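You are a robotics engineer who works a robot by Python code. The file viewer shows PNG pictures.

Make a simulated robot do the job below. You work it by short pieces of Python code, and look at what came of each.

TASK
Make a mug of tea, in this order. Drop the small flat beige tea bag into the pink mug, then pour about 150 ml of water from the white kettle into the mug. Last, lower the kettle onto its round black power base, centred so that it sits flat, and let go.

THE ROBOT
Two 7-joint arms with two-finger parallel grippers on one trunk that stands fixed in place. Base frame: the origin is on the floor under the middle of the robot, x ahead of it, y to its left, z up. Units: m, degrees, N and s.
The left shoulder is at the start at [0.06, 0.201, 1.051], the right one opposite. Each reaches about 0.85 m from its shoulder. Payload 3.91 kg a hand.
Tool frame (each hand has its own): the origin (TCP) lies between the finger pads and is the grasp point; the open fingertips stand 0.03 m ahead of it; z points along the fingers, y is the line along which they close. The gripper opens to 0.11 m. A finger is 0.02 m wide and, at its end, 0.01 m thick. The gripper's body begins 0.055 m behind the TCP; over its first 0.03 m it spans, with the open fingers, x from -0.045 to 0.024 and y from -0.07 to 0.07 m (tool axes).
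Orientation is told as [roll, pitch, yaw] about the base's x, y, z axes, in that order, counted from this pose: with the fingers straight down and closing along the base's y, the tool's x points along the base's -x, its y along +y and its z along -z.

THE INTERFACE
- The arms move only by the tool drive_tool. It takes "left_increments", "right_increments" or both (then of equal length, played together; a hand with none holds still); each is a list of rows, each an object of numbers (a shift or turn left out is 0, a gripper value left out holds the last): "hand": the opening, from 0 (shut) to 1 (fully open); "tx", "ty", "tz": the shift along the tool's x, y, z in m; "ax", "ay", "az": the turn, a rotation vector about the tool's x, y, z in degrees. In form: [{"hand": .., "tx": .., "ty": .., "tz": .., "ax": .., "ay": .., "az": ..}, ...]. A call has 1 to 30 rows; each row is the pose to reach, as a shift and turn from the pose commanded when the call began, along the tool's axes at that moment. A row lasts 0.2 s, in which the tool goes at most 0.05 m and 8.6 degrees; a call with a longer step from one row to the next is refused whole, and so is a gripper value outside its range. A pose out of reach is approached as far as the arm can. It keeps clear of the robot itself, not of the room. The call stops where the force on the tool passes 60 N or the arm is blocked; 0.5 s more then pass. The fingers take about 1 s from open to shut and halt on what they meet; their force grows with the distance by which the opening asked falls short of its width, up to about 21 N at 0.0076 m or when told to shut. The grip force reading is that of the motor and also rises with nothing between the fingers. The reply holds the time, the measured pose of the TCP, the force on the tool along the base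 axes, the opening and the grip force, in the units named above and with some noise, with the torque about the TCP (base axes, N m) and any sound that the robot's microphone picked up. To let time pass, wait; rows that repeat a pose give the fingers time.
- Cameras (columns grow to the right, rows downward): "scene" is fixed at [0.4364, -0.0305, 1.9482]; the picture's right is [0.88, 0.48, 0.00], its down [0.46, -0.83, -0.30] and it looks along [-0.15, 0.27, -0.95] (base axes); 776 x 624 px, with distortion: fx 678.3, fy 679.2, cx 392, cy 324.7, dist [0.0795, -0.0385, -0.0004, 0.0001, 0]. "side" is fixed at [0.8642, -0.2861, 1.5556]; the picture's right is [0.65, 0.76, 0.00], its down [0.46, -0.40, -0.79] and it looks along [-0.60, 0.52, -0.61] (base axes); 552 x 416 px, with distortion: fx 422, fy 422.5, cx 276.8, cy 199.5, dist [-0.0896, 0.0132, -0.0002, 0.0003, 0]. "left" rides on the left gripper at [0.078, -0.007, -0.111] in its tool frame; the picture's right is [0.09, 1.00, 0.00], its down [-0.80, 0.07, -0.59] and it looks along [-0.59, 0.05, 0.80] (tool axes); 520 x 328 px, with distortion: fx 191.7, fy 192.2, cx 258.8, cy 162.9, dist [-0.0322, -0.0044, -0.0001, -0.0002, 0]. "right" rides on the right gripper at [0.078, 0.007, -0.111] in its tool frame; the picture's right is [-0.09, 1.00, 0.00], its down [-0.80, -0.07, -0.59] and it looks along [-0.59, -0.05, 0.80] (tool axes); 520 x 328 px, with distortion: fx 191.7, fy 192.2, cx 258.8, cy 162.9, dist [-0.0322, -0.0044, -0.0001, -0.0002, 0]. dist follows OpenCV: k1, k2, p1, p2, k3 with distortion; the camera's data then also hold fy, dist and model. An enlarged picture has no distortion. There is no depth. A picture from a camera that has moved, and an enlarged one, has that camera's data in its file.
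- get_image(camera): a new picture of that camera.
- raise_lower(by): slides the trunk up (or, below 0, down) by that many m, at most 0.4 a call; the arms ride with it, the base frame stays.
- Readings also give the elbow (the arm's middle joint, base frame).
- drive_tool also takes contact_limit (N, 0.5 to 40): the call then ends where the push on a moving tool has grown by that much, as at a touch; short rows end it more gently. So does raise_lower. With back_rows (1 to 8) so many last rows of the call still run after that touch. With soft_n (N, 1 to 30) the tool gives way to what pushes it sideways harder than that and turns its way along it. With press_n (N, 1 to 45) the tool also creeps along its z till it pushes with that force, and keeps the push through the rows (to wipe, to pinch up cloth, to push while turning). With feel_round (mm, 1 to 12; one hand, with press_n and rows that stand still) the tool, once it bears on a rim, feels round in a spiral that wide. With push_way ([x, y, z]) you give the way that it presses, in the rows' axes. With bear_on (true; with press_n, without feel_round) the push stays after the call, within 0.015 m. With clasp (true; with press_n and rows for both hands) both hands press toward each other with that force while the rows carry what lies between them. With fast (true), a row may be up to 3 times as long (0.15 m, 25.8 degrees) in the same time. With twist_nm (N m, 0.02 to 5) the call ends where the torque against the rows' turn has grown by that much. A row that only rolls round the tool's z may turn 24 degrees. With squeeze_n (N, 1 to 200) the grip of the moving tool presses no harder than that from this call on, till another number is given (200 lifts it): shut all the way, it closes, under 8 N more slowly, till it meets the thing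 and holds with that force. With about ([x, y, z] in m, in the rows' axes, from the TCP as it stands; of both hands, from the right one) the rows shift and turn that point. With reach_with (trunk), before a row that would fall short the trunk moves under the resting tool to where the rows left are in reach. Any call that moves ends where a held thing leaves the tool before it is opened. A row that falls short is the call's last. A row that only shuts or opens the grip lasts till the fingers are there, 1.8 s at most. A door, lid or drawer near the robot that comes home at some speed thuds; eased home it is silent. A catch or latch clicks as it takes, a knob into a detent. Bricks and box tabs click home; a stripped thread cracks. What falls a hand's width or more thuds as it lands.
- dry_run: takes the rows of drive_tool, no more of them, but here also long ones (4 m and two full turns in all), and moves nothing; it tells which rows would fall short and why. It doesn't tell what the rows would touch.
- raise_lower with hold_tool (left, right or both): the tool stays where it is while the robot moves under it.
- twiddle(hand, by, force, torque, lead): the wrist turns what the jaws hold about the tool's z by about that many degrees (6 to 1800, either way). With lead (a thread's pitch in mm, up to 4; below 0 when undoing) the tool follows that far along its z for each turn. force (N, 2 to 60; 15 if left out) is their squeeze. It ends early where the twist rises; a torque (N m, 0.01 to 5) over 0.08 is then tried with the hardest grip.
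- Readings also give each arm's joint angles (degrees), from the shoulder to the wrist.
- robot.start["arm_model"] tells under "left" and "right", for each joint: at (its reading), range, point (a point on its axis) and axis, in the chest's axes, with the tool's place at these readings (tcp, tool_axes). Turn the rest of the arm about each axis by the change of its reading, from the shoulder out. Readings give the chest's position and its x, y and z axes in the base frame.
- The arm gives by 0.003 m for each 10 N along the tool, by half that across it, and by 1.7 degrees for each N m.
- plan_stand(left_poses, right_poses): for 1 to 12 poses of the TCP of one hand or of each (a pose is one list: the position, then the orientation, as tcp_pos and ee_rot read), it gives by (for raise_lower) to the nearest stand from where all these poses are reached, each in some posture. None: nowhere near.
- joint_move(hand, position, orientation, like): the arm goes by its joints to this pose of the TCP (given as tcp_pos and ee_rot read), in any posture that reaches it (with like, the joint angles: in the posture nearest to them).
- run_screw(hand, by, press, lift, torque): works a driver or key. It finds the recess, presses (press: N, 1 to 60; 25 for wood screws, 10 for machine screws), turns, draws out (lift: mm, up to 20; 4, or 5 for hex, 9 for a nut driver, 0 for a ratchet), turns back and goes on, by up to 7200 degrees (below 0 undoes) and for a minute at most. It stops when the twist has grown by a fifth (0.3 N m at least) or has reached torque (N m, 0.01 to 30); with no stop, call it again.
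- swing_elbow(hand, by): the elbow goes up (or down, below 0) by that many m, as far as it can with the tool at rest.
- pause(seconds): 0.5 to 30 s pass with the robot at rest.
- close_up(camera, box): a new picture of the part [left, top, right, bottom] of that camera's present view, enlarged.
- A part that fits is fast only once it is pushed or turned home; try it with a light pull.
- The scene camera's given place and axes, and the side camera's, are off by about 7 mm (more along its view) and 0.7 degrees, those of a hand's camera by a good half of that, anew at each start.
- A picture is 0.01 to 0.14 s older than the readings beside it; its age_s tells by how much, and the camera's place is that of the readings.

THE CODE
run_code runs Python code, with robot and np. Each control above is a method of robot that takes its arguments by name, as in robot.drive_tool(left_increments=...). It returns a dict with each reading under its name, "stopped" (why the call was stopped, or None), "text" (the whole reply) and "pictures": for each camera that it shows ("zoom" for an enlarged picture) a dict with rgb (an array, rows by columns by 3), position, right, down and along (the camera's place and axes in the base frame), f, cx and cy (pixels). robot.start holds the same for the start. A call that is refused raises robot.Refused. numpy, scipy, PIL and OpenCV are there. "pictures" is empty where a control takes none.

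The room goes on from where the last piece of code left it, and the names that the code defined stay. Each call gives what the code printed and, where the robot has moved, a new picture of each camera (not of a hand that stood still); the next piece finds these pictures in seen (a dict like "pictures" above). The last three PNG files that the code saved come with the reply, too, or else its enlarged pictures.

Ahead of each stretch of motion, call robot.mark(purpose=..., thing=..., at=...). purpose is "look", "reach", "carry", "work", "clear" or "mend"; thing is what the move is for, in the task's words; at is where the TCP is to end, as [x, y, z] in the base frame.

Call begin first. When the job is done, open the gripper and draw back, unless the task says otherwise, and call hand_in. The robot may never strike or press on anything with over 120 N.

Request:
begin()

```text
The code runs in /workdir/runs/start0.
t: 0.0
left_tcp_pos: [0.3169, 0.3658, 1.2922]
left_ee_rot: [0.0, 0.1, -0.1]
left_ft_force: [-0.7, 0.2, 0.1]
left_torque: [-0.01, 0.01, 0.0]
left_opening: 0.1099
left_finger_force: 0.1
left_joint angles: [12.3, -4.0, 10.9, 67.6, -21.3, 114.3, -10.6]
left_elbow: [0.0335, 0.3144, 1.3667]
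right_tcp_pos: [0.377, 0.0088, 1.2144]
right_ee_rot: [-0.1, 0.1, -0.1]
right_ft_force: [0.6, -0.1, 1.3]
right_torque: [-0.01, 0.0, -0.05]
right_opening: 0.1098
right_finger_force: 0.0
right_joint angles: [-40.2, 24.9, 8.3, 71.1, -16.9, 99.2, 47.7]
right_elbow: [0.1695, -0.2191, 1.3719]
trunk travel left (down, up): [-0.495, 0.095]
chest position: [0.0017, 0.0004, 1.0518]
chest axes: [[1.0, 0.0002, -0.0012], [-0.0002, 1.0, -0.0008], [0.0012, 0.0008, 1.0]]
at 0 s; pictures: scene, right, left, side
```

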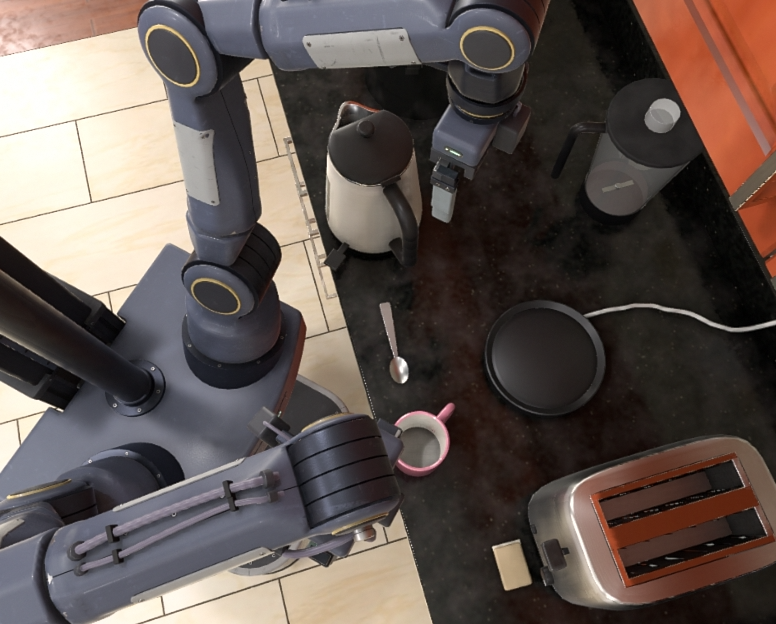

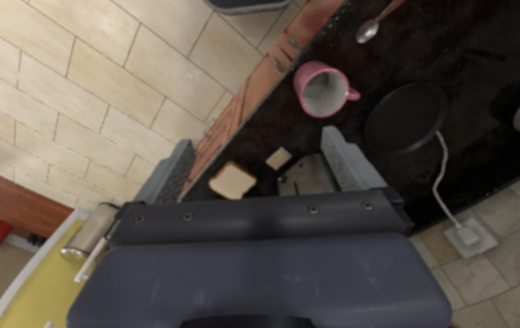

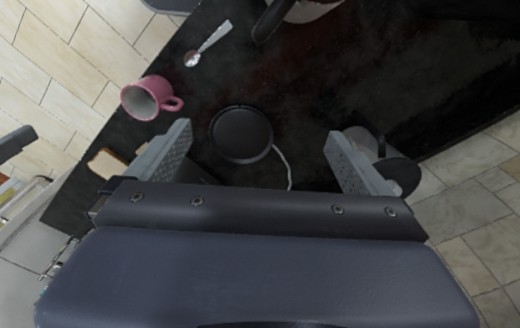

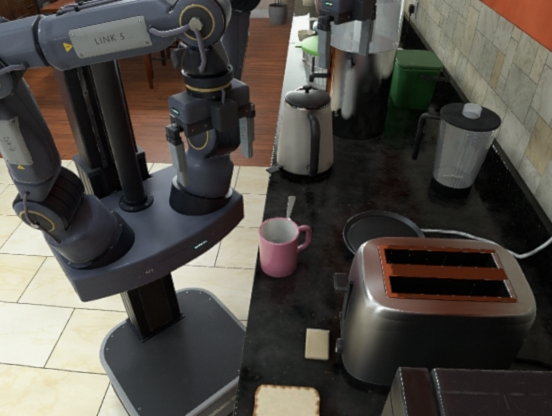

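```python
import json
S=robot.start
print(S.keys())
for k,v in S['pictures'].items():
    print(k,{a:(b if a!='rgb' else b.shape) for a,b in v.items()})
print(S['arm_model'])
from PIL import Image
r=robot.close_up(camera='scene',box=[290,80,470,290]); Z1=r['pictures']['zoom']
print(r['text'],{a:(b if a!='rgb' else b.shape) for a,b in Z1.items()})
r=robot.close_up(camera='side',box=[250,70,370,200]); Z2=r['pictures']['zoom']
r=robot.close_up(camera='scene',box=[370,280,630,610]); Z3=r['pictures']['zoom']
```

```text
dict_keys(['stopped', 'text', 't', 'left_tcp_pos', 'left_ee_rot', 'left_ft_force', 'left_torque', 'left_opening', 'left_finger_force', 'left_joint angles', 'left_elbow', 'right_tcp_pos', 'right_ee_rot', 'right_ft_force', 'right_torque', 'right_opening', 'right_finger_force', 'right_joint angles', 'right_elbow', 'trunk travel left (down, up)', 'chest position', 'chest axes', 'pictures', 'arm_model'])
scene {'position': array([ 0.4364, -0.0305,  1.9482]), 'right': array([0.8752, 0.4837, 0.    ]), 'down': array([ 0.4609, -0.8339, -0.3037]), 'along': array([-0.1469,  0.2658, -0.9528]), 'f': 678.3, 'cx': 392.0, 'cy': 324.7, 'fy': 679.2, 'dist': array([ 0.0795, -0.0385, -0.0004,  0.0001,  0.    ]), 'model': 'radial', 'age_s': 0.097, 'rgb': (624, 776, 3)}
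right {'position': array([0.2978, 0.0146, 1.3276]), 'right': array([ 0.087 ,  0.9962, -0.0016]), 'down': array([ 0.8022, -0.0691,  0.5931]), 'along': array([ 0.5906, -0.0529, -0.8052]), 'f': 191.7, 'cx': 258.8, 'cy': 162.9, 'fy': 192.2, 'dist': array([-0.0322, -0.0044, -0.0001, -0.0002,  0.    ]), 'model': 'radial', 'age_s': 0.095, 'rgb': (328, 520, 3)}
left {'position': array([0.2387, 0.3587, 1.4037]), 'right': array([-8.730e-02,  9.962e-01,  2.000e-04]), 'down': array([0.8035, 0.0703, 0.591 ]), 'along': array([ 0.5887,  0.0518, -0.8067]), 'f': 191.7, 'cx': 258.8, 'cy': 162.9, 'fy': 192.2, 'dist': array([-0.0322, -0.0044, -0.0001, -0.0002,  0.    ]), 'model': 'radial', 'age_s': 0.102, 'rgb': (328, 520, 3)}
side {'position': array([ 0.8642, -0.2861,  1.5556]), 'right': array([0.6512, 0.7589, 0.    ]), 'down': array([ 0.4625, -0.3969, -0.7928]), 'along': array([-0.6017,  0.5163, -0.6094]), 'f': 422.0, 'cx': 276.8, 'cy': 199.5, 'fy': 422.5, 'dist': array([-0.0896,  0.0132, -0.0002,  0.0003,  0.    ]), 'model': 'radial', 'age_s': 0.081, 'rgb': (416, 552, 3)}
{'left': {'at': [12.34, -4.02, 10.93, 67.63, -21.27, 114.26, -10.63], 'range': [[-129.0, 129.0], [-84.0, 118.0], [-147.0, 147.0], [2.0, 152.0], [-164.0, 164.0], [-115.0, 115.0], [-172.0, 172.0]], 'point': [[0.0589, 0.1455, -0.1508], [0.0588, 0.2006, 0.0004], [0.0517, 0.2338, 0.096], [0.0352, 0.3112, 0.319], [0.1247, 0.3279, 0.3601], [0.3147, 0.3634, 0.4475], [0.3148, 0.3635, 0.3775]], 'axis': [[-0.0011, 0.3422, 0.9397], [-0.2134, 0.9179, -0.3345], [0.0697, -0.3272, -0.9424], [-0.0248, 0.9438, -0.3296], [-0.8957, -0.1674, -0.412], [-0.1842, 0.9829, 0.0011], [-0.0009, -0.0012, 1.0]], 'slides': [False, False, False, False, False, False, False], 'tcp': [0.3149, 0.3637, 0.2425], 'tool_axes': [[-1.0, 0.0003, -0.0009], [0.0003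, 1.0, 0.0013], [0.0009, 0.0012, -1.0]]}, 'right': {'at': [-40.17, 24.86, 8.34, 71.1, -16.9, 99.22, 47.69], 'range': [[-129.0, 129.0], [-84.0, 118.0], [-147.0, 147.0], [2.0, 152.0], [-164.0, 164.0], [-115.0, 115.0], [-172.0, 172.0]], 'point': [[0.0589, -0.1469, -0.151], [0.0588, -0.2022, 0.0001], [0.0912, -0.208, 0.096], [0.167, -0.2215, 0.3198], [0.2333, -0.1487, 0.3359], [0.3743, 0.0062, 0.3702], [0.3743, 0.0063, 0.3002]], 'axis': [[0.0011, 0.3436, -0.9391], [-0.6454, 0.7176, 0.2618], [0.3202, -0.0571, 0.9457], [-0.7392, 0.6093, 0.287], [0.6643, 0.7298, 0.1616], [-0.7395, 0.6731, 0.0002], [0.0008, 0.0011, -1.0]], 'slides': [False, False, False, False, False, False, False], 'tcp': [0.3744, 0.0064, 0.1652], 'tool_axes': [[-1.0, 0.0, -0.0008], [0.0, 1.0, 0.0011], [0.0008, 0.0011, -1.0]]}}
3.03 times; it has an f, cx and cy of its own {'position': array([ 0.4364, -0.0305,  1.9482]), 'right': array([0.8752, 0.4837, 0.    ]), 'down': array([ 0.4609, -0.8339, -0.3037]), 'along': array([-0.1469,  0.2658, -0.9528]), 'f': 2055.7, 'cx': 424.1, 'cy': 733.2, 'age_s': 0.097, 'rgb': (628, 776, 3)}
at 0 s; pictures: 002_zoom.png, 003_zoom.png, 004_zoom.png
```

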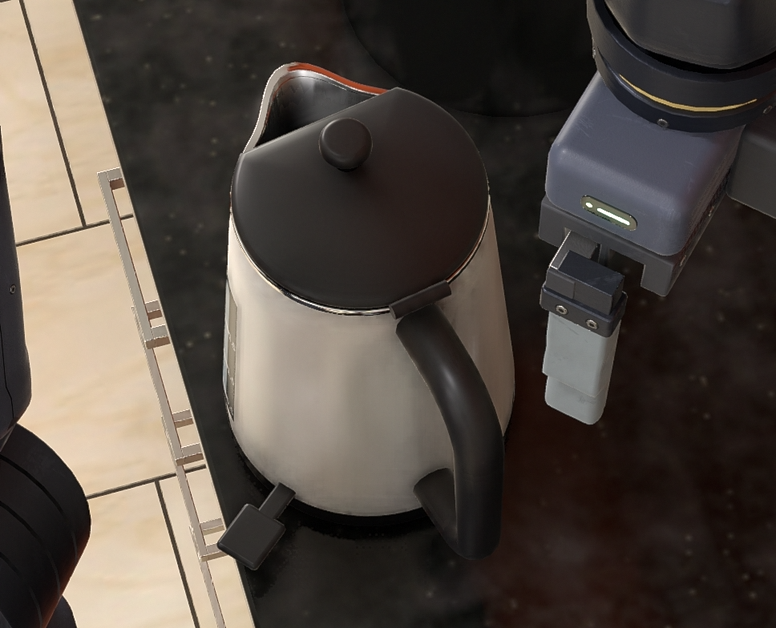

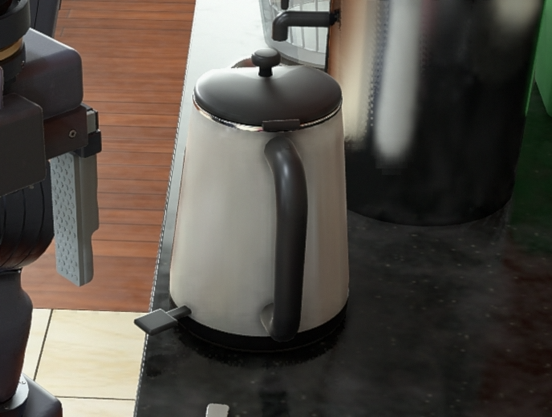

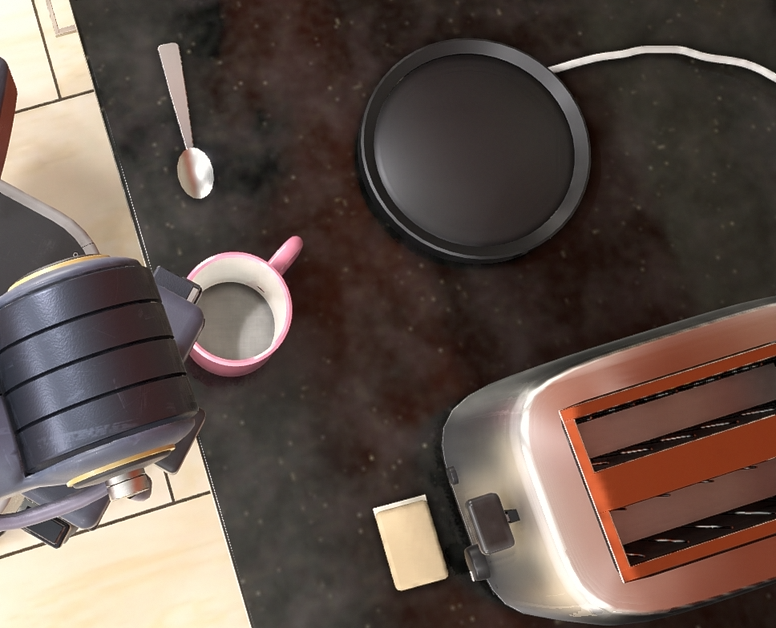

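```python
import cv2
from scipy.spatial.transform import Rotation as Rot
np.set_printoptions(precision=4,suppress=True)
P0=S['pictures']
def ray(p,uv):
    u,v=uv
    if 'dist' in p:
        K=np.array([[p['f'],0,p['cx']],[0,p.get('fy',p['f']),p['cy']],[0,0,1]])
        x,y=cv2.undistortPoints(np.array([[[u,v]]],float),K,np.array(p['dist'],float))[0,0]
    else:
        x=(u-p['cx'])/p['f']; y=(v-p['cy'])/p.get('fy',p['f'])
    d=x*np.array(p['right'])+y*np.array(p['down'])+np.array(p['along'])
    return np.array(p['position']),d/np.linalg.norm(d)
def proj(p,X):
    X=np.atleast_2d(X)-np.array(p['position'])
    c=np.stack([X@np.array(p['right']),X@np.array(p['down']),X@np.array(p['along'])],1)
    K=np.array([[p['f'],0,p['cx']],[0,p.get('fy',p['f']),p['cy']],[0,0,1]])
    uv,_=cv2.projectPoints(c.astype(float),np.zeros(3),np.zeros(3),K,np.array(p.get('dist',np.zeros(5)),float))
    return uv[:,0,:]
def onz(p,uv,z):
    o,d=ray(p,uv); return o+d*(z-o[2])/d[2]
def tri(*obs):
    A=np.zeros((3,3));b=np.zeros(3);R=[]
    for p,uv in obs:
        o,d=ray(p,uv);M=np.eye(3)-np.outer(d,d);A+=M;b+=M@o;R.append((o,M))
    X=np.linalg.solve(A,b)
    return X,[round(float(np.linalg.norm(M@(X-o))),4) for o,M in R]
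def zoom(cam,box): return robot.close_up(camera=cam,box=box)['pictures']['zoom']
Z4=zoom('side',[240,180,440,370])
Z5=zoom('right',[200,30,460,200])
Z6=zoom('left',[100,0,360,170])
```

```text
at 0 s; pictures: 005_zoom.png, 006_zoom.png, 007_zoom.png
```

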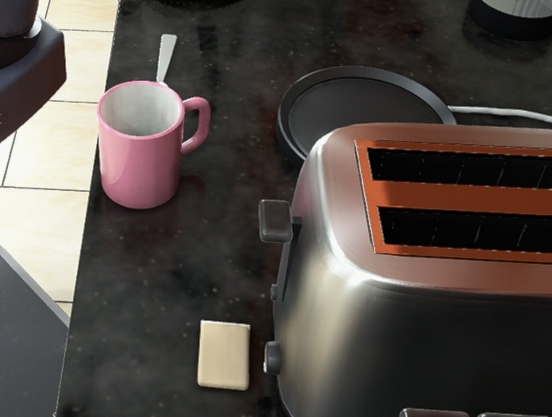

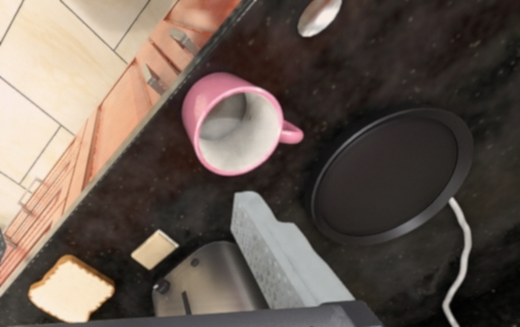

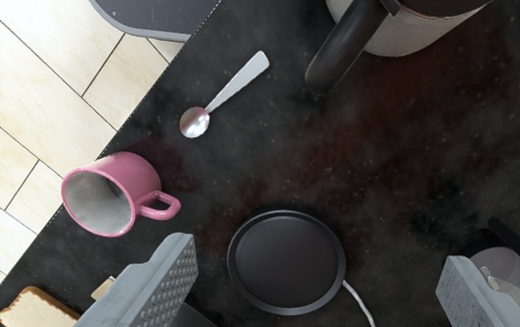

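```python
Z7=zoom('scene',[460,510,590,615])
Z8=zoom('side',[280,305,372,375])
Z9=zoom('right',[240,130,330,190])
print('spoon tip',tri((Z3,(168,44)),(Z4,(170,35)),(Z6,(265,59))))
print('spoon bowl',tri((Z3,(196,173)),(Z5,(320,15)),(Z6,(195,122))))
print('mug rim',tri((Z3,(237,308)),(Z4,(141,109)),(Z5,(238,132)),(Z6,(98,202))))
print('base',tri((Z3,(476,149)),(Z5,(392,177)),(Z6,(287,264))))
print('knob',tri((Z1,(346,141)),(Z2,(266,56))))
```

```text
spoon tip (array([0.2456, 0.2942, 0.9098]), [0.0082, 0.0046, 0.0047])
spoon bowl (array([0.3208, 0.2078, 0.9049]), [0.0072, 0.007, 0.0049])
mug rim (array([0.4009, 0.1135, 1.0024]), [0.0097, 0.0055, 0.0025, 0.0071])
base (array([0.5061, 0.3336, 0.9157]), [0.0102, 0.0089, 0.0039])
knob (array([0.1438, 0.4298, 1.1352]), [0.0025, 0.0025])
at 0 s; pictures: 008_zoom.png, 009_zoom.png, 010_zoom.png
```

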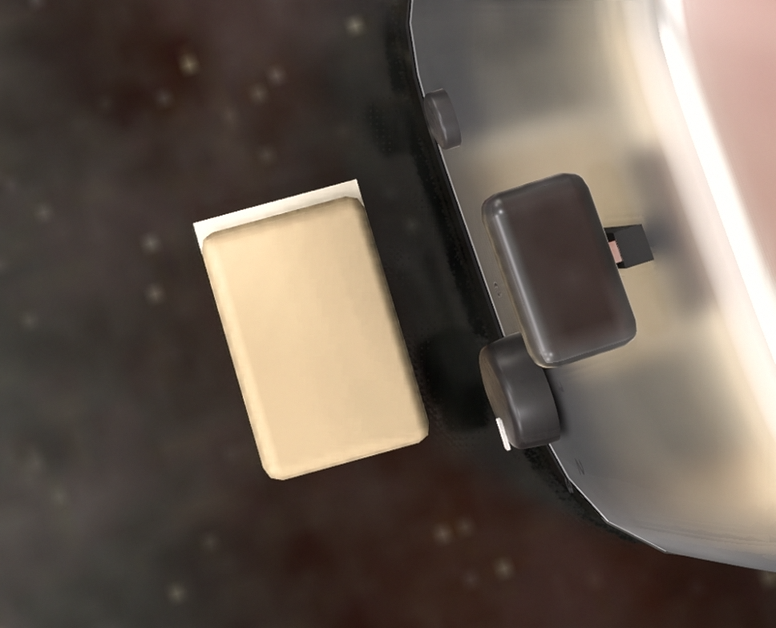

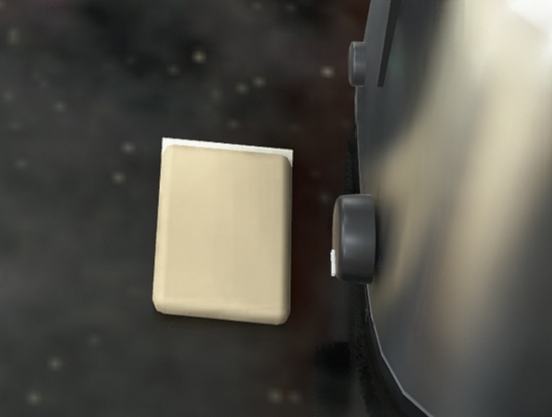

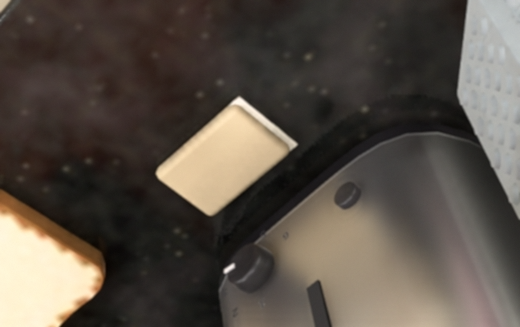

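```python
Z10=zoom('scene',[335,290,465,395])
Z11=zoom('left',[160,10,260,75])
Z12=zoom('side',[160,95,270,180])
```

```text
at 0 s; pictures: 011_zoom.png, 012_zoom.png, 013_zoom.png
```

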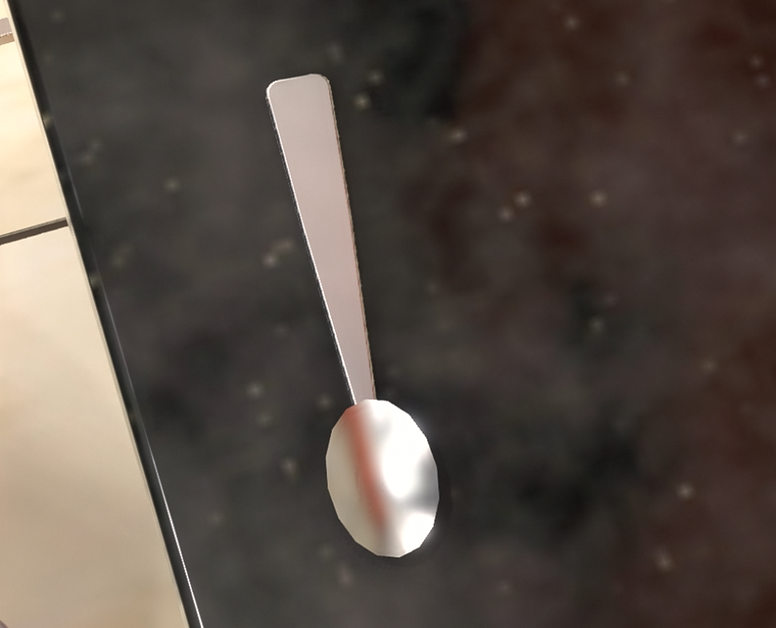

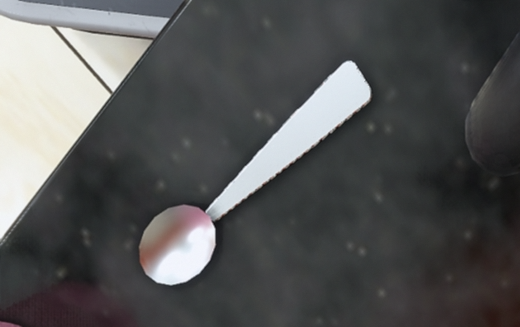

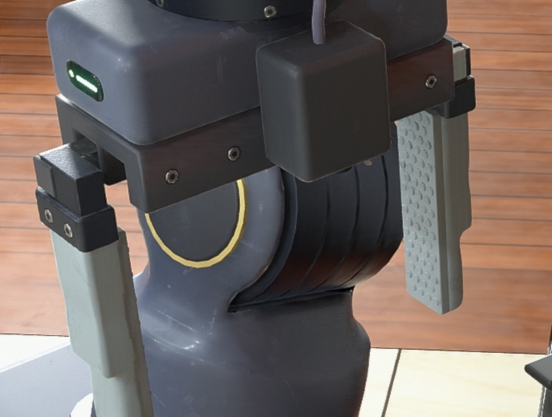

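```python
Z13=zoom('scene',[385,125,515,230])
Z14=zoom('side',[245,185,345,285])
Z15=zoom('right',[280,0,420,125])
```

```text
at 0 s; pictures: 014_zoom.png, 015_zoom.png, 016_zoom.png
```

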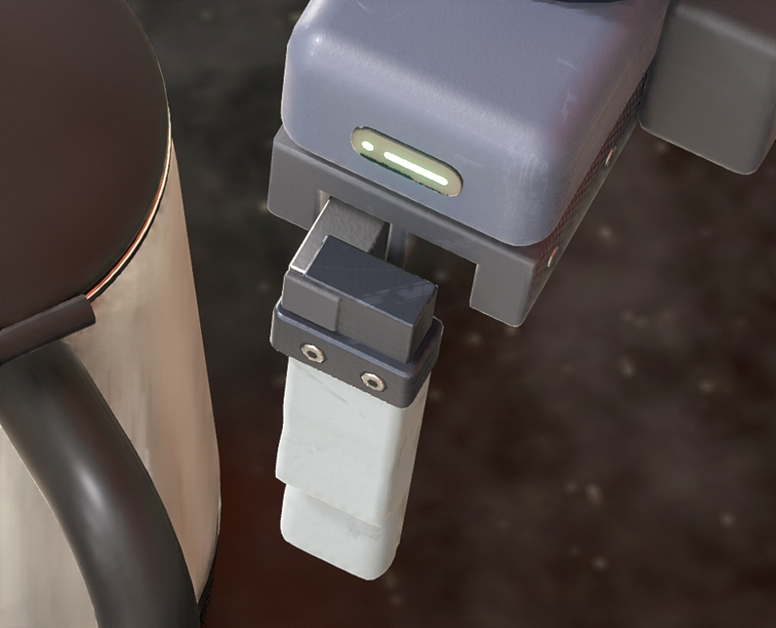

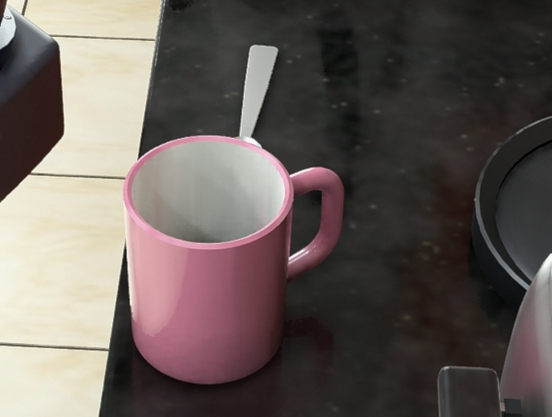

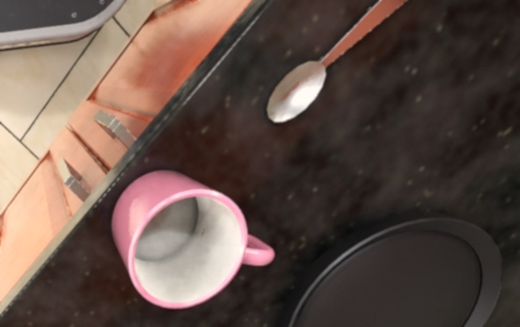

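```python
Z16=zoom('scene',[470,290,630,425])
Z17=zoom('left',[190,95,300,175])
Z18=zoom('right',[345,72,475,162])
```

```text
at 0 s; pictures: 017_zoom.png, 018_zoom.png, 019_zoom.png
```

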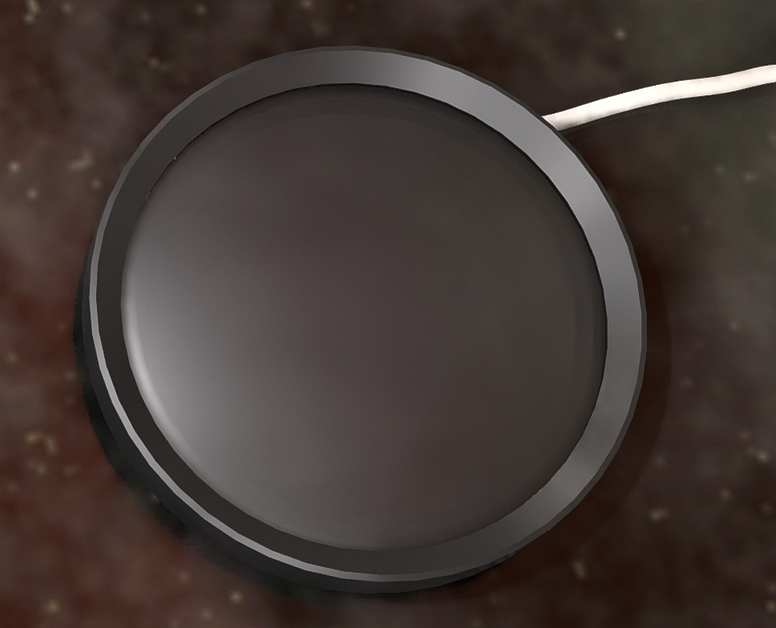

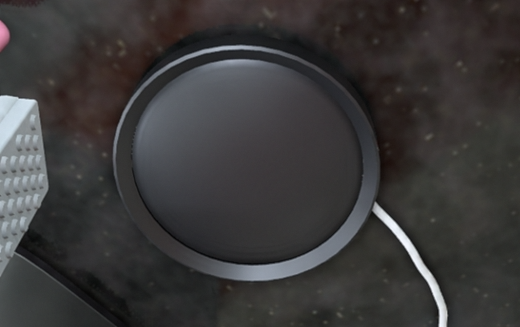

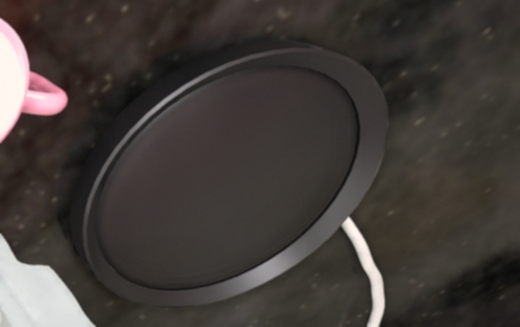

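```python
def ortho(p,c,half,z,res=0.0005):
    n=int(round(2*half/res))
    g=(np.arange(n)-(n-1)/2)*res
    X,Y=np.meshgrid(c[0]+g,c[1]-g)
    W=np.stack([X.ravel(),Y.ravel(),np.full(X.size,z)],1)
    uv=fproj(p,W).reshape(n,n,2).astype(np.float32)
    return cv2.remap(p['rgb'],uv[...,0],uv[...,1],cv2.INTER_LINEAR)
def fproj(p,X):
    X=np.atleast_2d(X)-np.array(p['position'])
    z=X@np.array(p['along']);x=X@np.array(p['right'])/z;y=X@np.array(p['down'])/z
    if 'dist' in p:
        k1,k2,p1,p2,k3=p['dist'];r2=x*x+y*y;s=1+k1*r2+k2*r2*r2
        x,y=x*s+2*p1*x*y+p2*(r2+2*x*x),y*s+p1*(r2+2*y*y)+2*p2*x*y
    return np.stack([p['f']*x+p['cx'],p.get('fy',p['f'])*y+p['cy']],1)
def zoom_at(cam,P,c,half):
    p=P[cam]
    pts=np.array([[c[0]+a*half,c[1]+b*half,c[2]] for a in(-1,1) for b in(-1,1)])
    uv=fproj(p,pts);h,w=p['rgb'].shape[:2]
    b=[int(max(0,uv[:,0].min())),int(max(0,uv[:,1].min())),int(min(w,uv[:,0].max())),int(min(h,uv[:,1].max()))]
    if b[2]-b[0]<10 or b[3]-b[1]<10: return None
    z=zoom(cam,b);z['cam']=cam;return z
cs=[(0.36,0.30),(0.50,0.15),(0.36,0.48),(0.50,0.04),(0.52,0.52)]
ZS={};rows=[]
for c in cs:
    row=[]
    for cam in ['scene','side','left','right']:
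        z=zoom_at(cam,P0,(c[0],c[1],0.9),0.07);ZS[c,cam]=z
        row.append(ortho(z,c,0.07,0.9) if z else np.zeros((280,280,3),np.uint8))
    rows.append(np.hstack(row))
Image.fromarray(np.vstack(rows)).save('o.png')
```

```text
at 0 s; pictures: o.png
```

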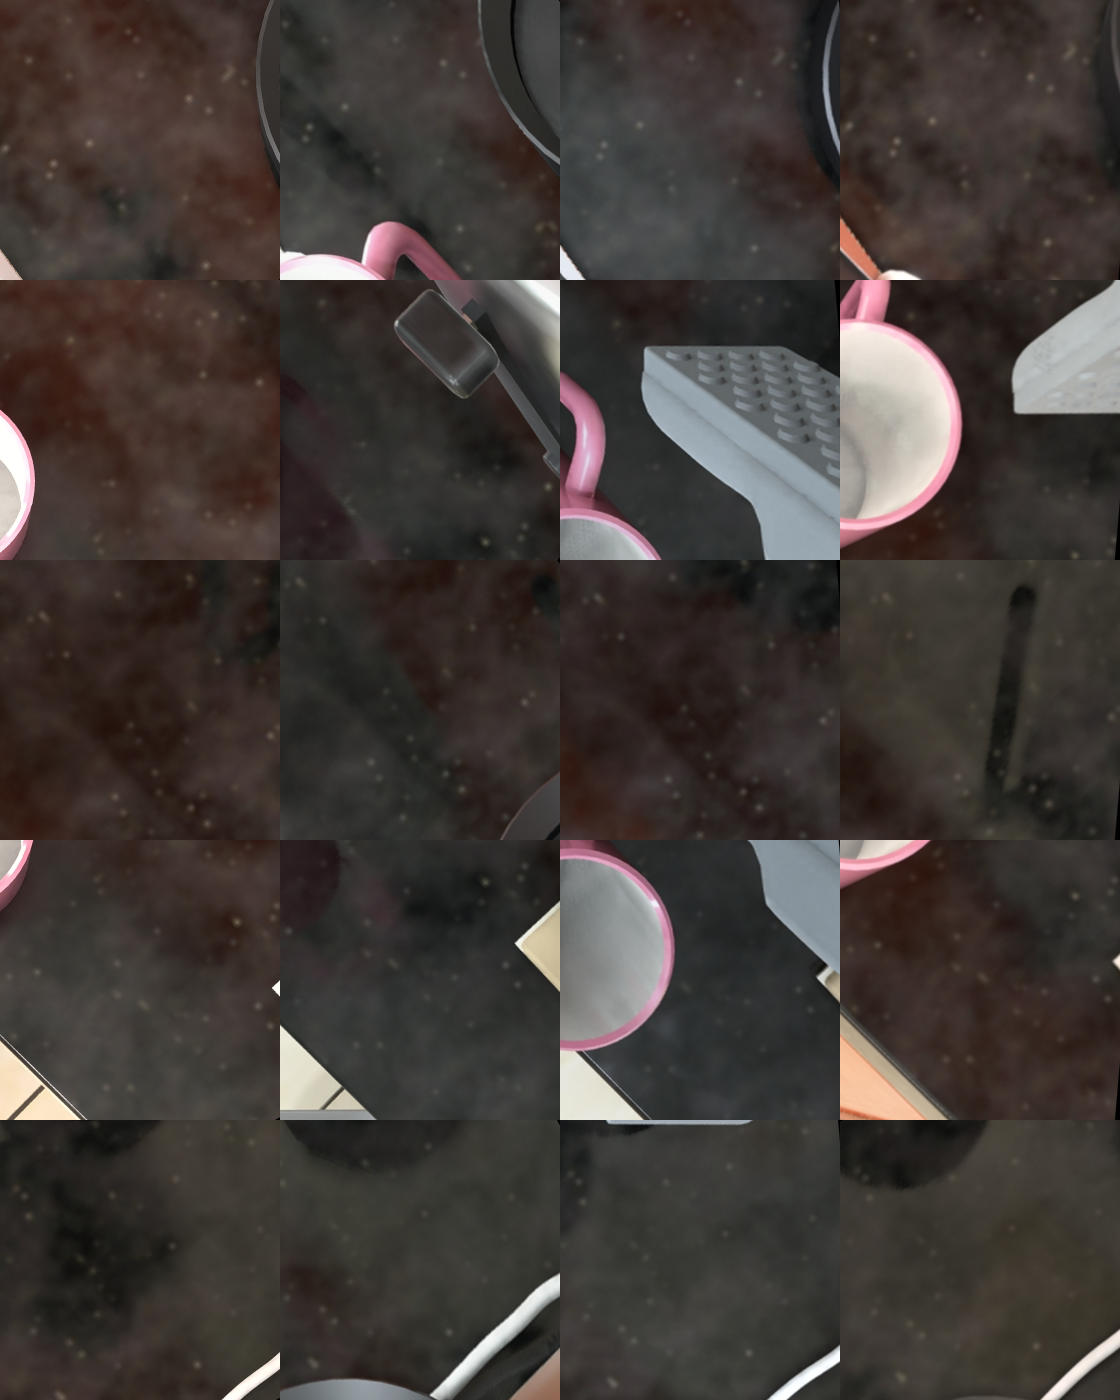

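```python
def hp(im):
    g=im.astype(np.float32).mean(2)
    m=(cv2.medianBlur(im.max(2),15)<115).astype(np.uint8)*(g>1)
    m=cv2.erode(m.astype(np.uint8),np.ones((17,17),np.uint8))
    h=cv2.GaussianBlur(g,(0,0),1.3)-cv2.GaussianBlur(g,(0,0),5)
    return np.clip(h,-4,14)*m,m
def match(pa,pb,c,z=0.9,half=0.07,T=35,SR=50,step=55,thr=0.55,res=0.0005):
    A,ma=hp(ortho(pa,c,half,z,res));B,mb=hp(ortho(pb,c,half,z,res));n=A.shape[0]
    Bp=cv2.copyMakeBorder(B,SR,SR,SR,SR,cv2.BORDER_CONSTANT,value=0);out={}
    for i in range(T+20,n-T-10,step):
        for j in range(T+20,n-T-10,step):
            if ma[i-T:i+T+1,j-T:j+T+1].mean()<0.85: continue
            R=cv2.matchTemplate(Bp[i-T:i+T+1+2*SR,j-T:j+T+1+2*SR],A[i-T:i+T+1,j-T:j+T+1],cv2.TM_CCOEFF_NORMED)
            a,b=np.unravel_index(np.argmax(R),R.shape)
            if R[a,b]<thr or R[a,b]>0.999 or min(a,b)==0 or max(a,b)==2*SR: continue
            da=0.5*(R[a-1,b]-R[a+1,b])/(R[a-1,b]-2*R[a,b]+R[a+1,b]);db=0.5*(R[a,b-1]-R[a,b+1])/(R[a,b-1]-2*R[a,b]+R[a,b+1])
            W=lambda ii,jj:np.array([c[0]+(jj-(n-1)/2)*res,c[1]-(ii-(n-1)/2)*res,z])
            out[i,j]=(fproj(pa,W(i,j))[0],fproj(pb,W(i+a+da-SR,j+b+db-SR))[0],R[a,b],(b+db-SR,a+da-SR))
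    return out
cs+= [(0.62,0.35),(0.30,0.60),(0.68,0.50)]
for c in cs[5:]:
    for cam in ['scene','side','left','right']: ZS[c,cam]=zoom_at(cam,P0,(c[0],c[1],0.9),0.07)
tracks=[]
for c in cs:
    d={}
    for cam in ['side','left','right']:
        if ZS[c,cam] is None: continue
        m=match(ZS[c,'scene'],ZS[c,cam],c)
        if not m: print(c,cam,0);continue
        sh=np.array([v[3] for v in m.values()]);med=np.median(sh,0)
        print(c,cam,len(m),med,sh.std(0))
        if len(m)<2: continue
        for k,v in m.items():
            if np.linalg.norm(v[3]-med)<5:
                d.setdefault(k,[(ZS[c,'scene'],v[0])]).append((ZS[c,cam],v[1]))
    tracks+=list(d.values())
print(len(tracks))
ims=[]
F={}
for nm,cam,b in [('L-','left',[135,105,225,162]),('L+','left',[300,115,390,172]),('R-','right',[135,125,225,182]),('R+','right',[300,112,390,169])]:
    F[nm]=zoom(cam,b);F[nm]['cam']=cam
def Rmat(rpy): return Rot.from_euler('xyz',rpy,degrees=True).as_matrix()@np.diag([-1.,1,-1])
for nm in F:
    h='left' if nm[0]=='L' else 'right';s=1 if nm[1]=='+' else -1
    im=F[nm]['rgb'].copy()
    pts=np.array(S[h+'_tcp_pos'])+np.array([[x,s*0.055,z] for x in(-.01,.01) for z in (0.03,0.0)])@Rmat(S[h+'_ee_rot']).T
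    for u in fproj(F[nm],pts): cv2.circle(im,(int(u[0]),int(u[1])),3,(255,0,0),-1)
    ims.append(im)
Image.fromarray(np.vstack([np.hstack(ims[:2]),np.hstack(ims[2:])])).save('o.png')
```

```text
(0.36, 0.3) side 14 [-24.8394 -36.2454] [0.9674 0.5867]
(0.36, 0.3) left 16 [ -9.7913 -17.4061] [0.7443 0.8667]
(0.36, 0.3) right 16 [  2.3684 -22.1819] [0.6924 0.5954]
(0.5, 0.15) side 8 [-29.475  -38.4909] [0.9785 0.8922]
(0.5, 0.15) left 3 [-15.8581 -16.6899] [1.079  0.0938]
(0.5, 0.15) right 9 [ -0.7647 -24.5545] [0.818  0.6524]
(0.36, 0.48) side 16 [-24.4857 -33.9693] [0.6695 0.4815]
(0.36, 0.48) left 16 [ -6.3829 -16.7998] [0.7495 0.8096]
(0.36, 0.48) right 13 [  2.2071 -19.1678] [0.5876 0.4672]
(0.5, 0.04) side 14 [-30.4112 -41.1181] [0.9528 0.7833]
(0.5, 0.04) left 9 [-17.9692 -17.0169] [1.1728 0.6556]
(0.5, 0.04) right 15 [ -0.7979 -26.8944] [0.8439 0.7064]
(0.52, 0.52) side 14 [-27.4082 -32.554 ] [0.6432 0.2928]
(0.52, 0.52) left 16 [ -6.8983 -12.8019] [0.778  0.9507]
(0.52, 0.52) right 14 [ -0.106  -18.3858] [0.7965 0.616 ]
(0.62, 0.35) side 4 [ -2.0873 -28.1218] [12.5071 14.1993]
(0.62, 0.35) left 9 [-13.1258  -9.8747] [5.4871 4.999 ]
(0.62, 0.35) right 9 [ -2.0213 -20.7192] [13.8925  6.4105]
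(0.3, 0.6) side 10 [-23.6714 -33.9077] [0.4786 0.2962]
(0.3, 0.6) left 10 [ -4.0992 -18.1648] [0.451  0.6164]
(0.3, 0.6) right 7 [  2.9656 -18.0017] [0.3706 0.3095]
(0.68, 0.5) side 3 [-30.952  -31.4664] [0.6738 0.5065]
(0.68, 0.5) left 7 [-10.747   -8.7705] [1.146  0.7271]
(0.68, 0.5) right 9 [ -3.3045 -18.2993] [0.5602 0.5523]
103
at 0 s; pictures: o.png
```

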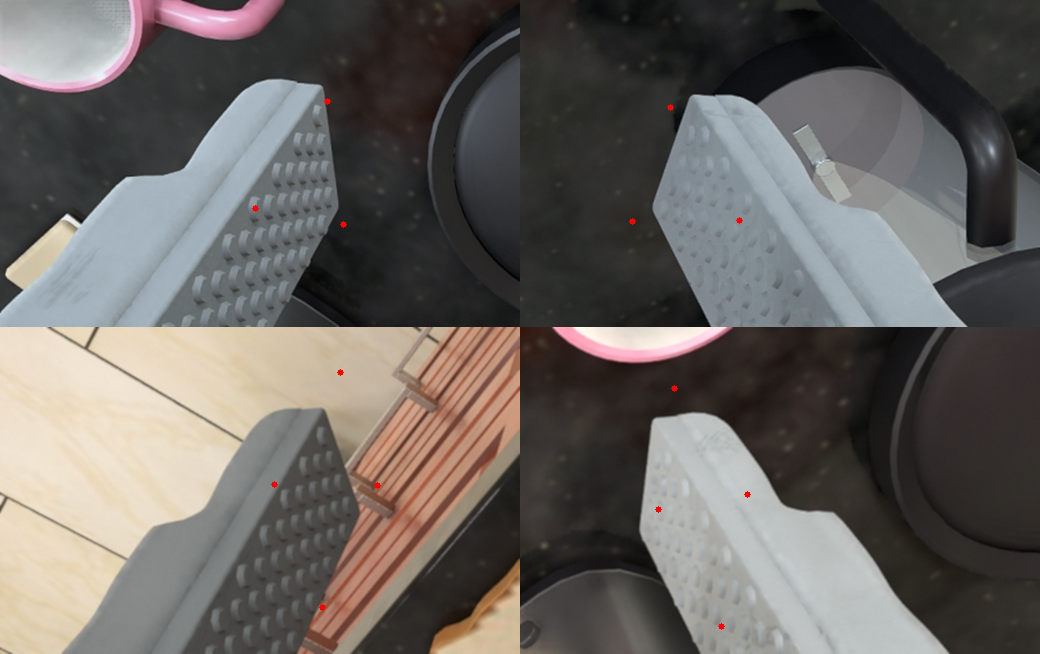

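```python
from scipy.optimize import least_squares
for z,cam in [(Z1,'scene'),(Z2,'side'),(Z3,'scene'),(Z4,'side'),(Z5,'right'),(Z6,'left'),(Z7,'scene'),(Z8,'side'),(Z9,'right'),(Z10,'scene'),(Z11,'left'),(Z12,'side'),(Z13,'scene'),(Z14,'side'),(Z15,'right'),(Z16,'scene'),(Z17,'left'),(Z18,'right')]: z['cam']=cam
for k in P0: P0[k]['cam']=k
print([ (F[n]['position']) for n in F],Z11['position'],Z9['position'])
CAMS=['scene','side','left','right']
CAL={c:np.zeros(6) for c in CAMS}
def cor(p,cal=None):
    d=(cal or CAL)[p['cam']]
    R=np.stack([p['right'],p['down'],p['along']],1)
    R2=R@Rot.from_rotvec(d[:3]).as_matrix()
    q=dict(p);q['position']=np.array(p['position'])+R@d[3:];q['right'],q['down'],q['along']=R2.T
    return q
free=[[(Z7,(193,224)),(Z8,(162,137)),(Z9,(239,96))],[(Z7,(357,179)),(Z8,(293,150)),(Z9,(298,144))],
 [(Z7,(503,434)),(Z8,(333,263)),(Z9,(229,268))],[(Z10,(297,77)),(Z11,(362,77)),(Z14,(264,45))],
 [(Z10,(365,401)),(Z11,(211,214)),(Z15,(322,63))],[(Z1,(346,143)),(Z2,(266,57))]]
T0={h:(np.array(S[h+'_tcp_pos']),Rmat(S[h+'_ee_rot'])) for h in('left','right')}
fing=[(F['L-'],'left',1,-1,(321,86)),(F['L-'],'left',-1,-1,(339,207)),(F['L+'],'left',1,1,(172,95)),(F['L+'],'left',-1,1,(133,208)),
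(F['R-'],'right',1,-1,(324,82)),(F['R-'],'right',-1,-1,(361,194)),(F['R+'],'right',1,1,(133,92)),(F['R+'],'right',-1,1,(120,206)),
(Z12,'right',1,1,(409,293)),(Z12,'right',-1,1,(442,315))]
fing=[(p,T0[h],sx,sy,uv) for p,h,sx,sy,uv in fing]
toolpts=[[(Z13,T0['left'],(313,353)),(Z12,T0['right'],(48,216))],[(Z13,T0['left'],(372,382)),(Z12,T0['right'],(68,230))],[(Z13,T0['left'],(368,146)),(Z12,T0['right'],(72,74))],[(Z13,T0['left'],(553,257)),(Z12,T0['right'],(171,176))]]
def rres(rays):
    A=np.zeros((3,3));b=np.zeros(3);L=[]
    for o,d in rays:
        M=np.eye(3)-np.outer(d,d);A+=M;b+=M@o;L.append((o,M))
    X=np.linalg.solve(A,b);return X,np.concatenate([M@(X-o) for o,M in L])
def resid(x,verbose=False):
    cal={c:x[6*i:6*i+6] for i,c in enumerate(CAMS)};zc=x[24];r=[];cache={}
    def C(p):
        if id(p) not in cache: cache[id(p)]=cor(p,cal)
        return cache[id(p)]
    for i,c in enumerate(CAMS):
        s=1 if i<2 else 0.6
        r.append(cal[c]/(s*np.array([.008,.008,.008,.005,.005,.008])))
    r.append([(x[25]-0.056)/0.0007,(x[26]-0.03)/0.0007,(x[27]-0.01)/0.0005])
    a=[]
    for t in tracks:
        W=np.array([onz(C(p),uv,zc) for p,uv in t]);a.append(((W-W.mean(0))[:,:2]).ravel())
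    a=np.concatenate(a);r.append(a/0.001)
    if verbose: print('plane',a.std())
    for t in free:
        X,e=rres([ray(C(p),uv) for p,uv in t]);r.append(e/0.0006)
        if verbose: print(X,np.abs(e).max())
    for p,(t,R),sx,sy,uv in fing:
        X=t+R@np.array([sx*x[27],sy*x[25],x[26]]);o,d=ray(C(p),uv);e=(X-o)-d*(d@(X-o));r.append(e/0.0007)
        if verbose: print('f',e)
    for t in toolpts:
        rs=[]
        for p,(tt,R),uv in t:
            o,d=ray(C(p),uv);rs.append((R.T@(o-tt),R.T@d))
        X,e=rres(rs);r.append(e/0.0008)
        if verbose: print('tool',X,np.abs(e).max())
    return np.concatenate(r)
x0=np.r_[np.zeros(24),0.9,0.056,0.03,0.01]
sol=least_squares(resid,x0,loss='soft_l1',x_scale=0.005,max_nfev=15)
resid(sol.x,True);XB=sol.x
CAL={c:sol.x[6*i:6*i+6] for i,c in enumerate(CAMS)};print(CAL,sol.x[24:]);print(np.sqrt(np.diag(np.linalg.inv(sol.jac.T@sol.jac))))
```

```text
[array([0.2387, 0.3587, 1.4037]), array([0.2387, 0.3587, 1.4037]), array([0.2978, 0.0146, 1.3276]), array([0.2978, 0.0146, 1.3276])] [0.2387 0.3587 1.4037] [0.2978 0.0146 1.3276]
plane 0.00041009664800506615
[0.5537 0.0513 0.9131] 0.0003111992679943765
[0.5835 0.0789 0.9129] 0.0003044547343300229
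[0.6306 0.0417 0.9455] 0.00018290894324947683
[0.2459 0.299  0.9129] 0.00033923980646724316
[0.3042 0.2288 0.9133] 0.0007228384973128937
[0.1443 0.4369 1.1318] 2.2546507812889873e-05
f [-0.0002  0.     -0.0001]
f [ 0.0002 -0.0002  0.0002]
f [0. 0. 0.]
f [ 0.0002 -0.0001  0.0001]
f [-0.0001  0.     -0.0001]
f [-0.0009  0.0001 -0.0006]
f [0.0002 0.0001 0.0001]
f [0.0001 0.     0.0001]
f [-0.0002 -0.0001  0.0001]
f [ 0.0003  0.0002 -0.0001]
tool [ 0.0055 -0.0719 -0.049 ] 8.520864080554906e-05
tool [-0.0053 -0.0717 -0.0489] 8.69639930353627e-05
tool [ 0.0066 -0.057  -0.0881] 2.879755554907001e-06
tool [-0.0233 -0.0466 -0.0647] 2.177951117790632e-05
{'scene': array([ 0.0112,  0.004 ,  0.0067, -0.    , -0.0011,  0.0258]), 'side': array([ 0.0004,  0.0032,  0.0035, -0.0014,  0.0008,  0.0025]), 'left': array([-0.0004,  0.0035, -0.0018, -0.0017,  0.0018,  0.0032]), 'right': array([ 0.0023, -0.0011,  0.0067,  0.0028, -0.0035, -0.0032])} [0.9092 0.0558 0.0295 0.0097]
[0.0022 0.0022 0.002  0.0021 0.0022 0.0017 0.0013 0.0019 0.0015 0.0016
 0.0012 0.0024 0.0018 0.0021 0.0017 0.0005 0.0007 0.0012 0.0013 0.0017
 0.0017 0.0005 0.0007 0.0012 0.0014 0.0003 0.0009 0.0003]
at 0 s; pictures: none, as the robot has not moved
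```

```python
def ctri(*obs): return tri(*[(cor(p),uv) for p,uv in obs])
def fitcircle(obs,x0):
    def f(x):
        r=[]
        for p,pts in obs:
            q=cor(p)
            for uv in pts: r.append(np.linalg.norm(onz(q,uv,x[2])[:2]-x[:2])-x[3])
        return np.array(r)
    s=least_squares(f,x0);return s.x,s.fun.std()
mugobs=[(Z14,[(124,192),(294,190),(209,135),(209,249)]),(Z15,[(129,258),(248,232),(195,189),(181,308)]),(Z3,[(292,305),(237,252),(275,269)]),(Z6,[(62,194),(135,208),(88,167),(108,237)])]
print('mug',fitcircle(mugobs,[.4,.11,1.0,.04]))
baseobs=[(Z16,[(89,297),(647,330),(350,46),(382,581)]),(Z17,[(114,158),(380,172),(240,45),(248,281)]),(Z18,[(83,235),(388,117),(288,48),(175,306)]),(Z14,[(474,207),(551,115)])]
print('base outer',fitcircle(baseobs,[.5,.33,.93,.09]))
print('base inner',fitcircle([(Z16,[(121,305),(607,330),(352,84),(375,550)]),(Z17,[(133,158),(363,168),(242,58),(248,264)]),(Z18,[(359,122),(275,66),(170,289),(96,232)])],[.5,.33,.93,.08]))
for uv in [(200,237),(360,195),(430,437),(270,483)]: print(onz(cor(Z7),uv,0.914))
print('bag centre top',ctri((Z7,(318,337)),(Z8,(223,229)),(Z9,(222,162))))
print('toaster lever',ctri((Z7,(562,268)),(Z4,(275,216))))
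for uv in [(485,205),(575,175),(633,335),(540,365)]: print(onz(cor(Z7),uv,1.04))
print('mug bottom front',onz(cor(Z14),(207,384),0.911),onz(cor(Z15),(140,176),0.911))
print('toaster foot',onz(cor(Z8),(365,320),0.925),onz(cor(Z8),(357,100),0.925))
K1=zoom('scene',[305,90,445,200]);K1['cam']='scene'
K2=zoom('scene',[310,170,440,280]);K2['cam']='scene'
K3=zoom('left',[240,0,360,75]);K3['cam']='left'
```

```text
mug (array([0.3993, 0.1197, 1.0039, 0.04  ]), np.float64(0.000351540152004435))
base outer (array([0.5034, 0.3344, 0.9309, 0.0903]), np.float64(0.0004048831273622312))
base inner (array([0.5039, 0.3348, 0.9237, 0.0792]), np.float64(0.0003414359650518683))
[0.5565 0.0491 0.914 ]
[0.5855 0.0756 0.914 ]
[0.6225 0.0349 0.914 ]
[0.5942 0.0083 0.914 ]
bag centre top (array([0.5898, 0.0422, 0.9144]), [0.0005, 0.0004, 0.0003])
toaster lever (array([0.6025, 0.0668, 1.0716]), [0.0, 0.0])
[0.5899 0.0738 1.04  ]
[0.6037 0.0881 1.04  ]
[0.6269 0.0652 1.04  ]
[0.6126 0.0509 1.04  ]
mug bottom front [0.4267 0.0949 0.911 ] [0.3644 0.1039 0.911 ]
toaster foot [0.6412 0.0463 0.925 ] [0.5892 0.1002 0.925 ]
at 0 s; pictures: 056_zoom.png, 057_zoom.png, 058_zoom.png
```

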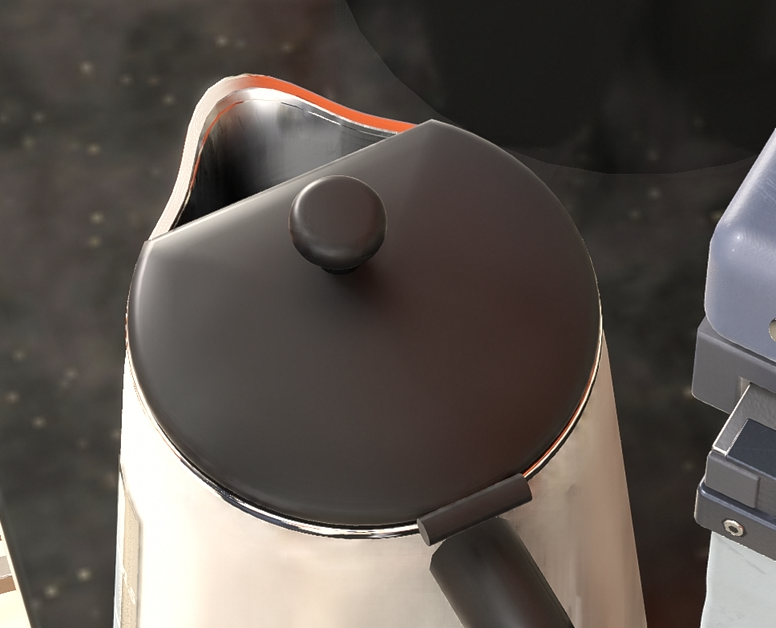

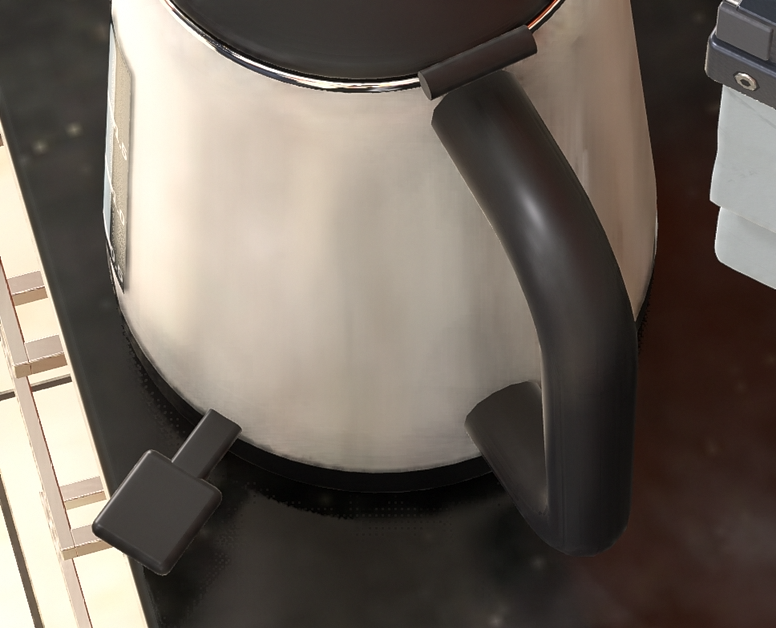

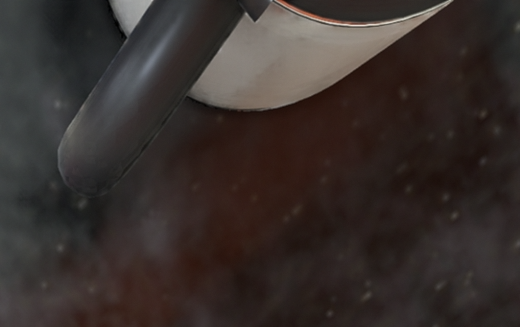

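```python
K4=zoom('side',[262,75,354,144]);K4['cam']='side'
K5=zoom('side',[258,125,350,194]);K5['cam']='side'
K6=zoom('side',[270,0,520,190]);K6['cam']='side'
```

```text
at 0 s; pictures: 059_zoom.png, 060_zoom.png, 061_zoom.png
```

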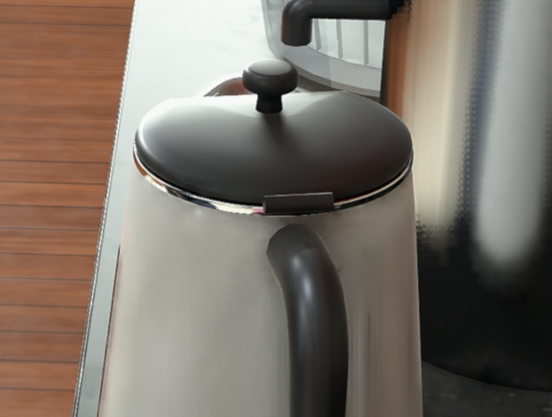

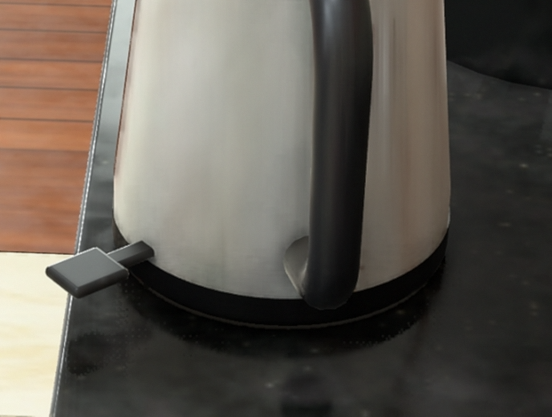

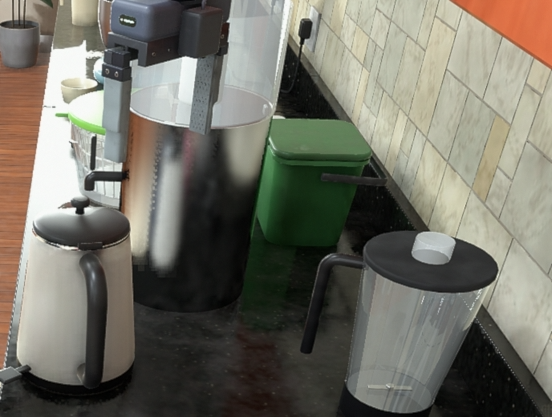

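```python
rim=fitcircle([(K1,[(126,315),(603,305),(355,538),(230,501),(556,447)]),(K4,[(133,158),(414,158),(240,213),(350,208)]),(K3,[(355,27),(445,6),(300,18)])],[.15,.42,1.1,.06]);print('rim',rim)
bot=fitcircle([(K2,[(380,472),(270,450),(160,368),(470,460)]),(K5,[(114,215),(450,218),(270,298),(180,278),(400,278)]),(K3,[(250,111),(290,104),(205,103)])],[.15,.42,.93,.075]);print('white bottom',bot)
bot2=fitcircle([(K2,[(380,492),(270,471),(470,481)]),(K5,[(285,327),(180,304),(400,302)])],[.15,.42,.91,.075]);print('black bottom',bot2)
print('hinge L',ctri((K1,(423,531)),(K4,(264,206))),'R',ctri((K1,(528,488)),(K4,(333,202))))
print('switch',ctri((K2,(157,511)),(K5,(87,269))))
for z in(1.09,1.10,1.11): print('spout',onz(cor(K1),(232,76),z),onz(cor(K1),(146,241),z),onz(cor(K1),(432,120),z))
print('tap',onz(cor(K4),(296,44),1.0),onz(cor(K4),(296,44),1.05))
print('urn',fitcircle([(K1,[(348,10),(432,119),(540,163),(640,174),(745,157)]),(K6,[(135,300),(185,311),(235,300)])],[.15,.65,.91,.1]))
B1=zoom('scene',[540,60,740,230]);B1['cam']='scene'
```

```text
rim (array([0.1538, 0.4313, 1.1013, 0.0602]), np.float64(0.00037528756507704156))
white bottom (array([0.1549, 0.4306, 0.9257, 0.0785]), np.float64(0.0003303870573688456))
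black bottom (array([0.1565, 0.4293, 0.9112, 0.0767]), np.float64(0.0003221149507586232))
hinge L (array([0.1963, 0.3843, 1.1069]), [0.0, 0.0]) R (array([0.2135, 0.4066, 1.1079]), [0.0001, 0.0001])
switch (array([0.1457, 0.3186, 0.9338]), [0.0002, 0.0002])
spout [0.0831 0.4865 1.09  ] [0.0885 0.4325 1.09  ] [0.1354 0.4996 1.09  ]
spout [0.0873 0.4804 1.1   ] [0.0926 0.427  1.1   ] [0.139  0.4934 1.1   ]
spout [0.0915 0.4743 1.11  ] [0.0967 0.4216 1.11  ] [0.1425 0.4871 1.11  ]
tap [-0.103   0.7058  1.    ] [-0.0158  0.6162  1.05  ]
urn (array([0.0915, 0.7126, 0.9147, 0.1021]), np.float64(0.001157911998292272))
at 0 s; pictures: 062_zoom.png
```

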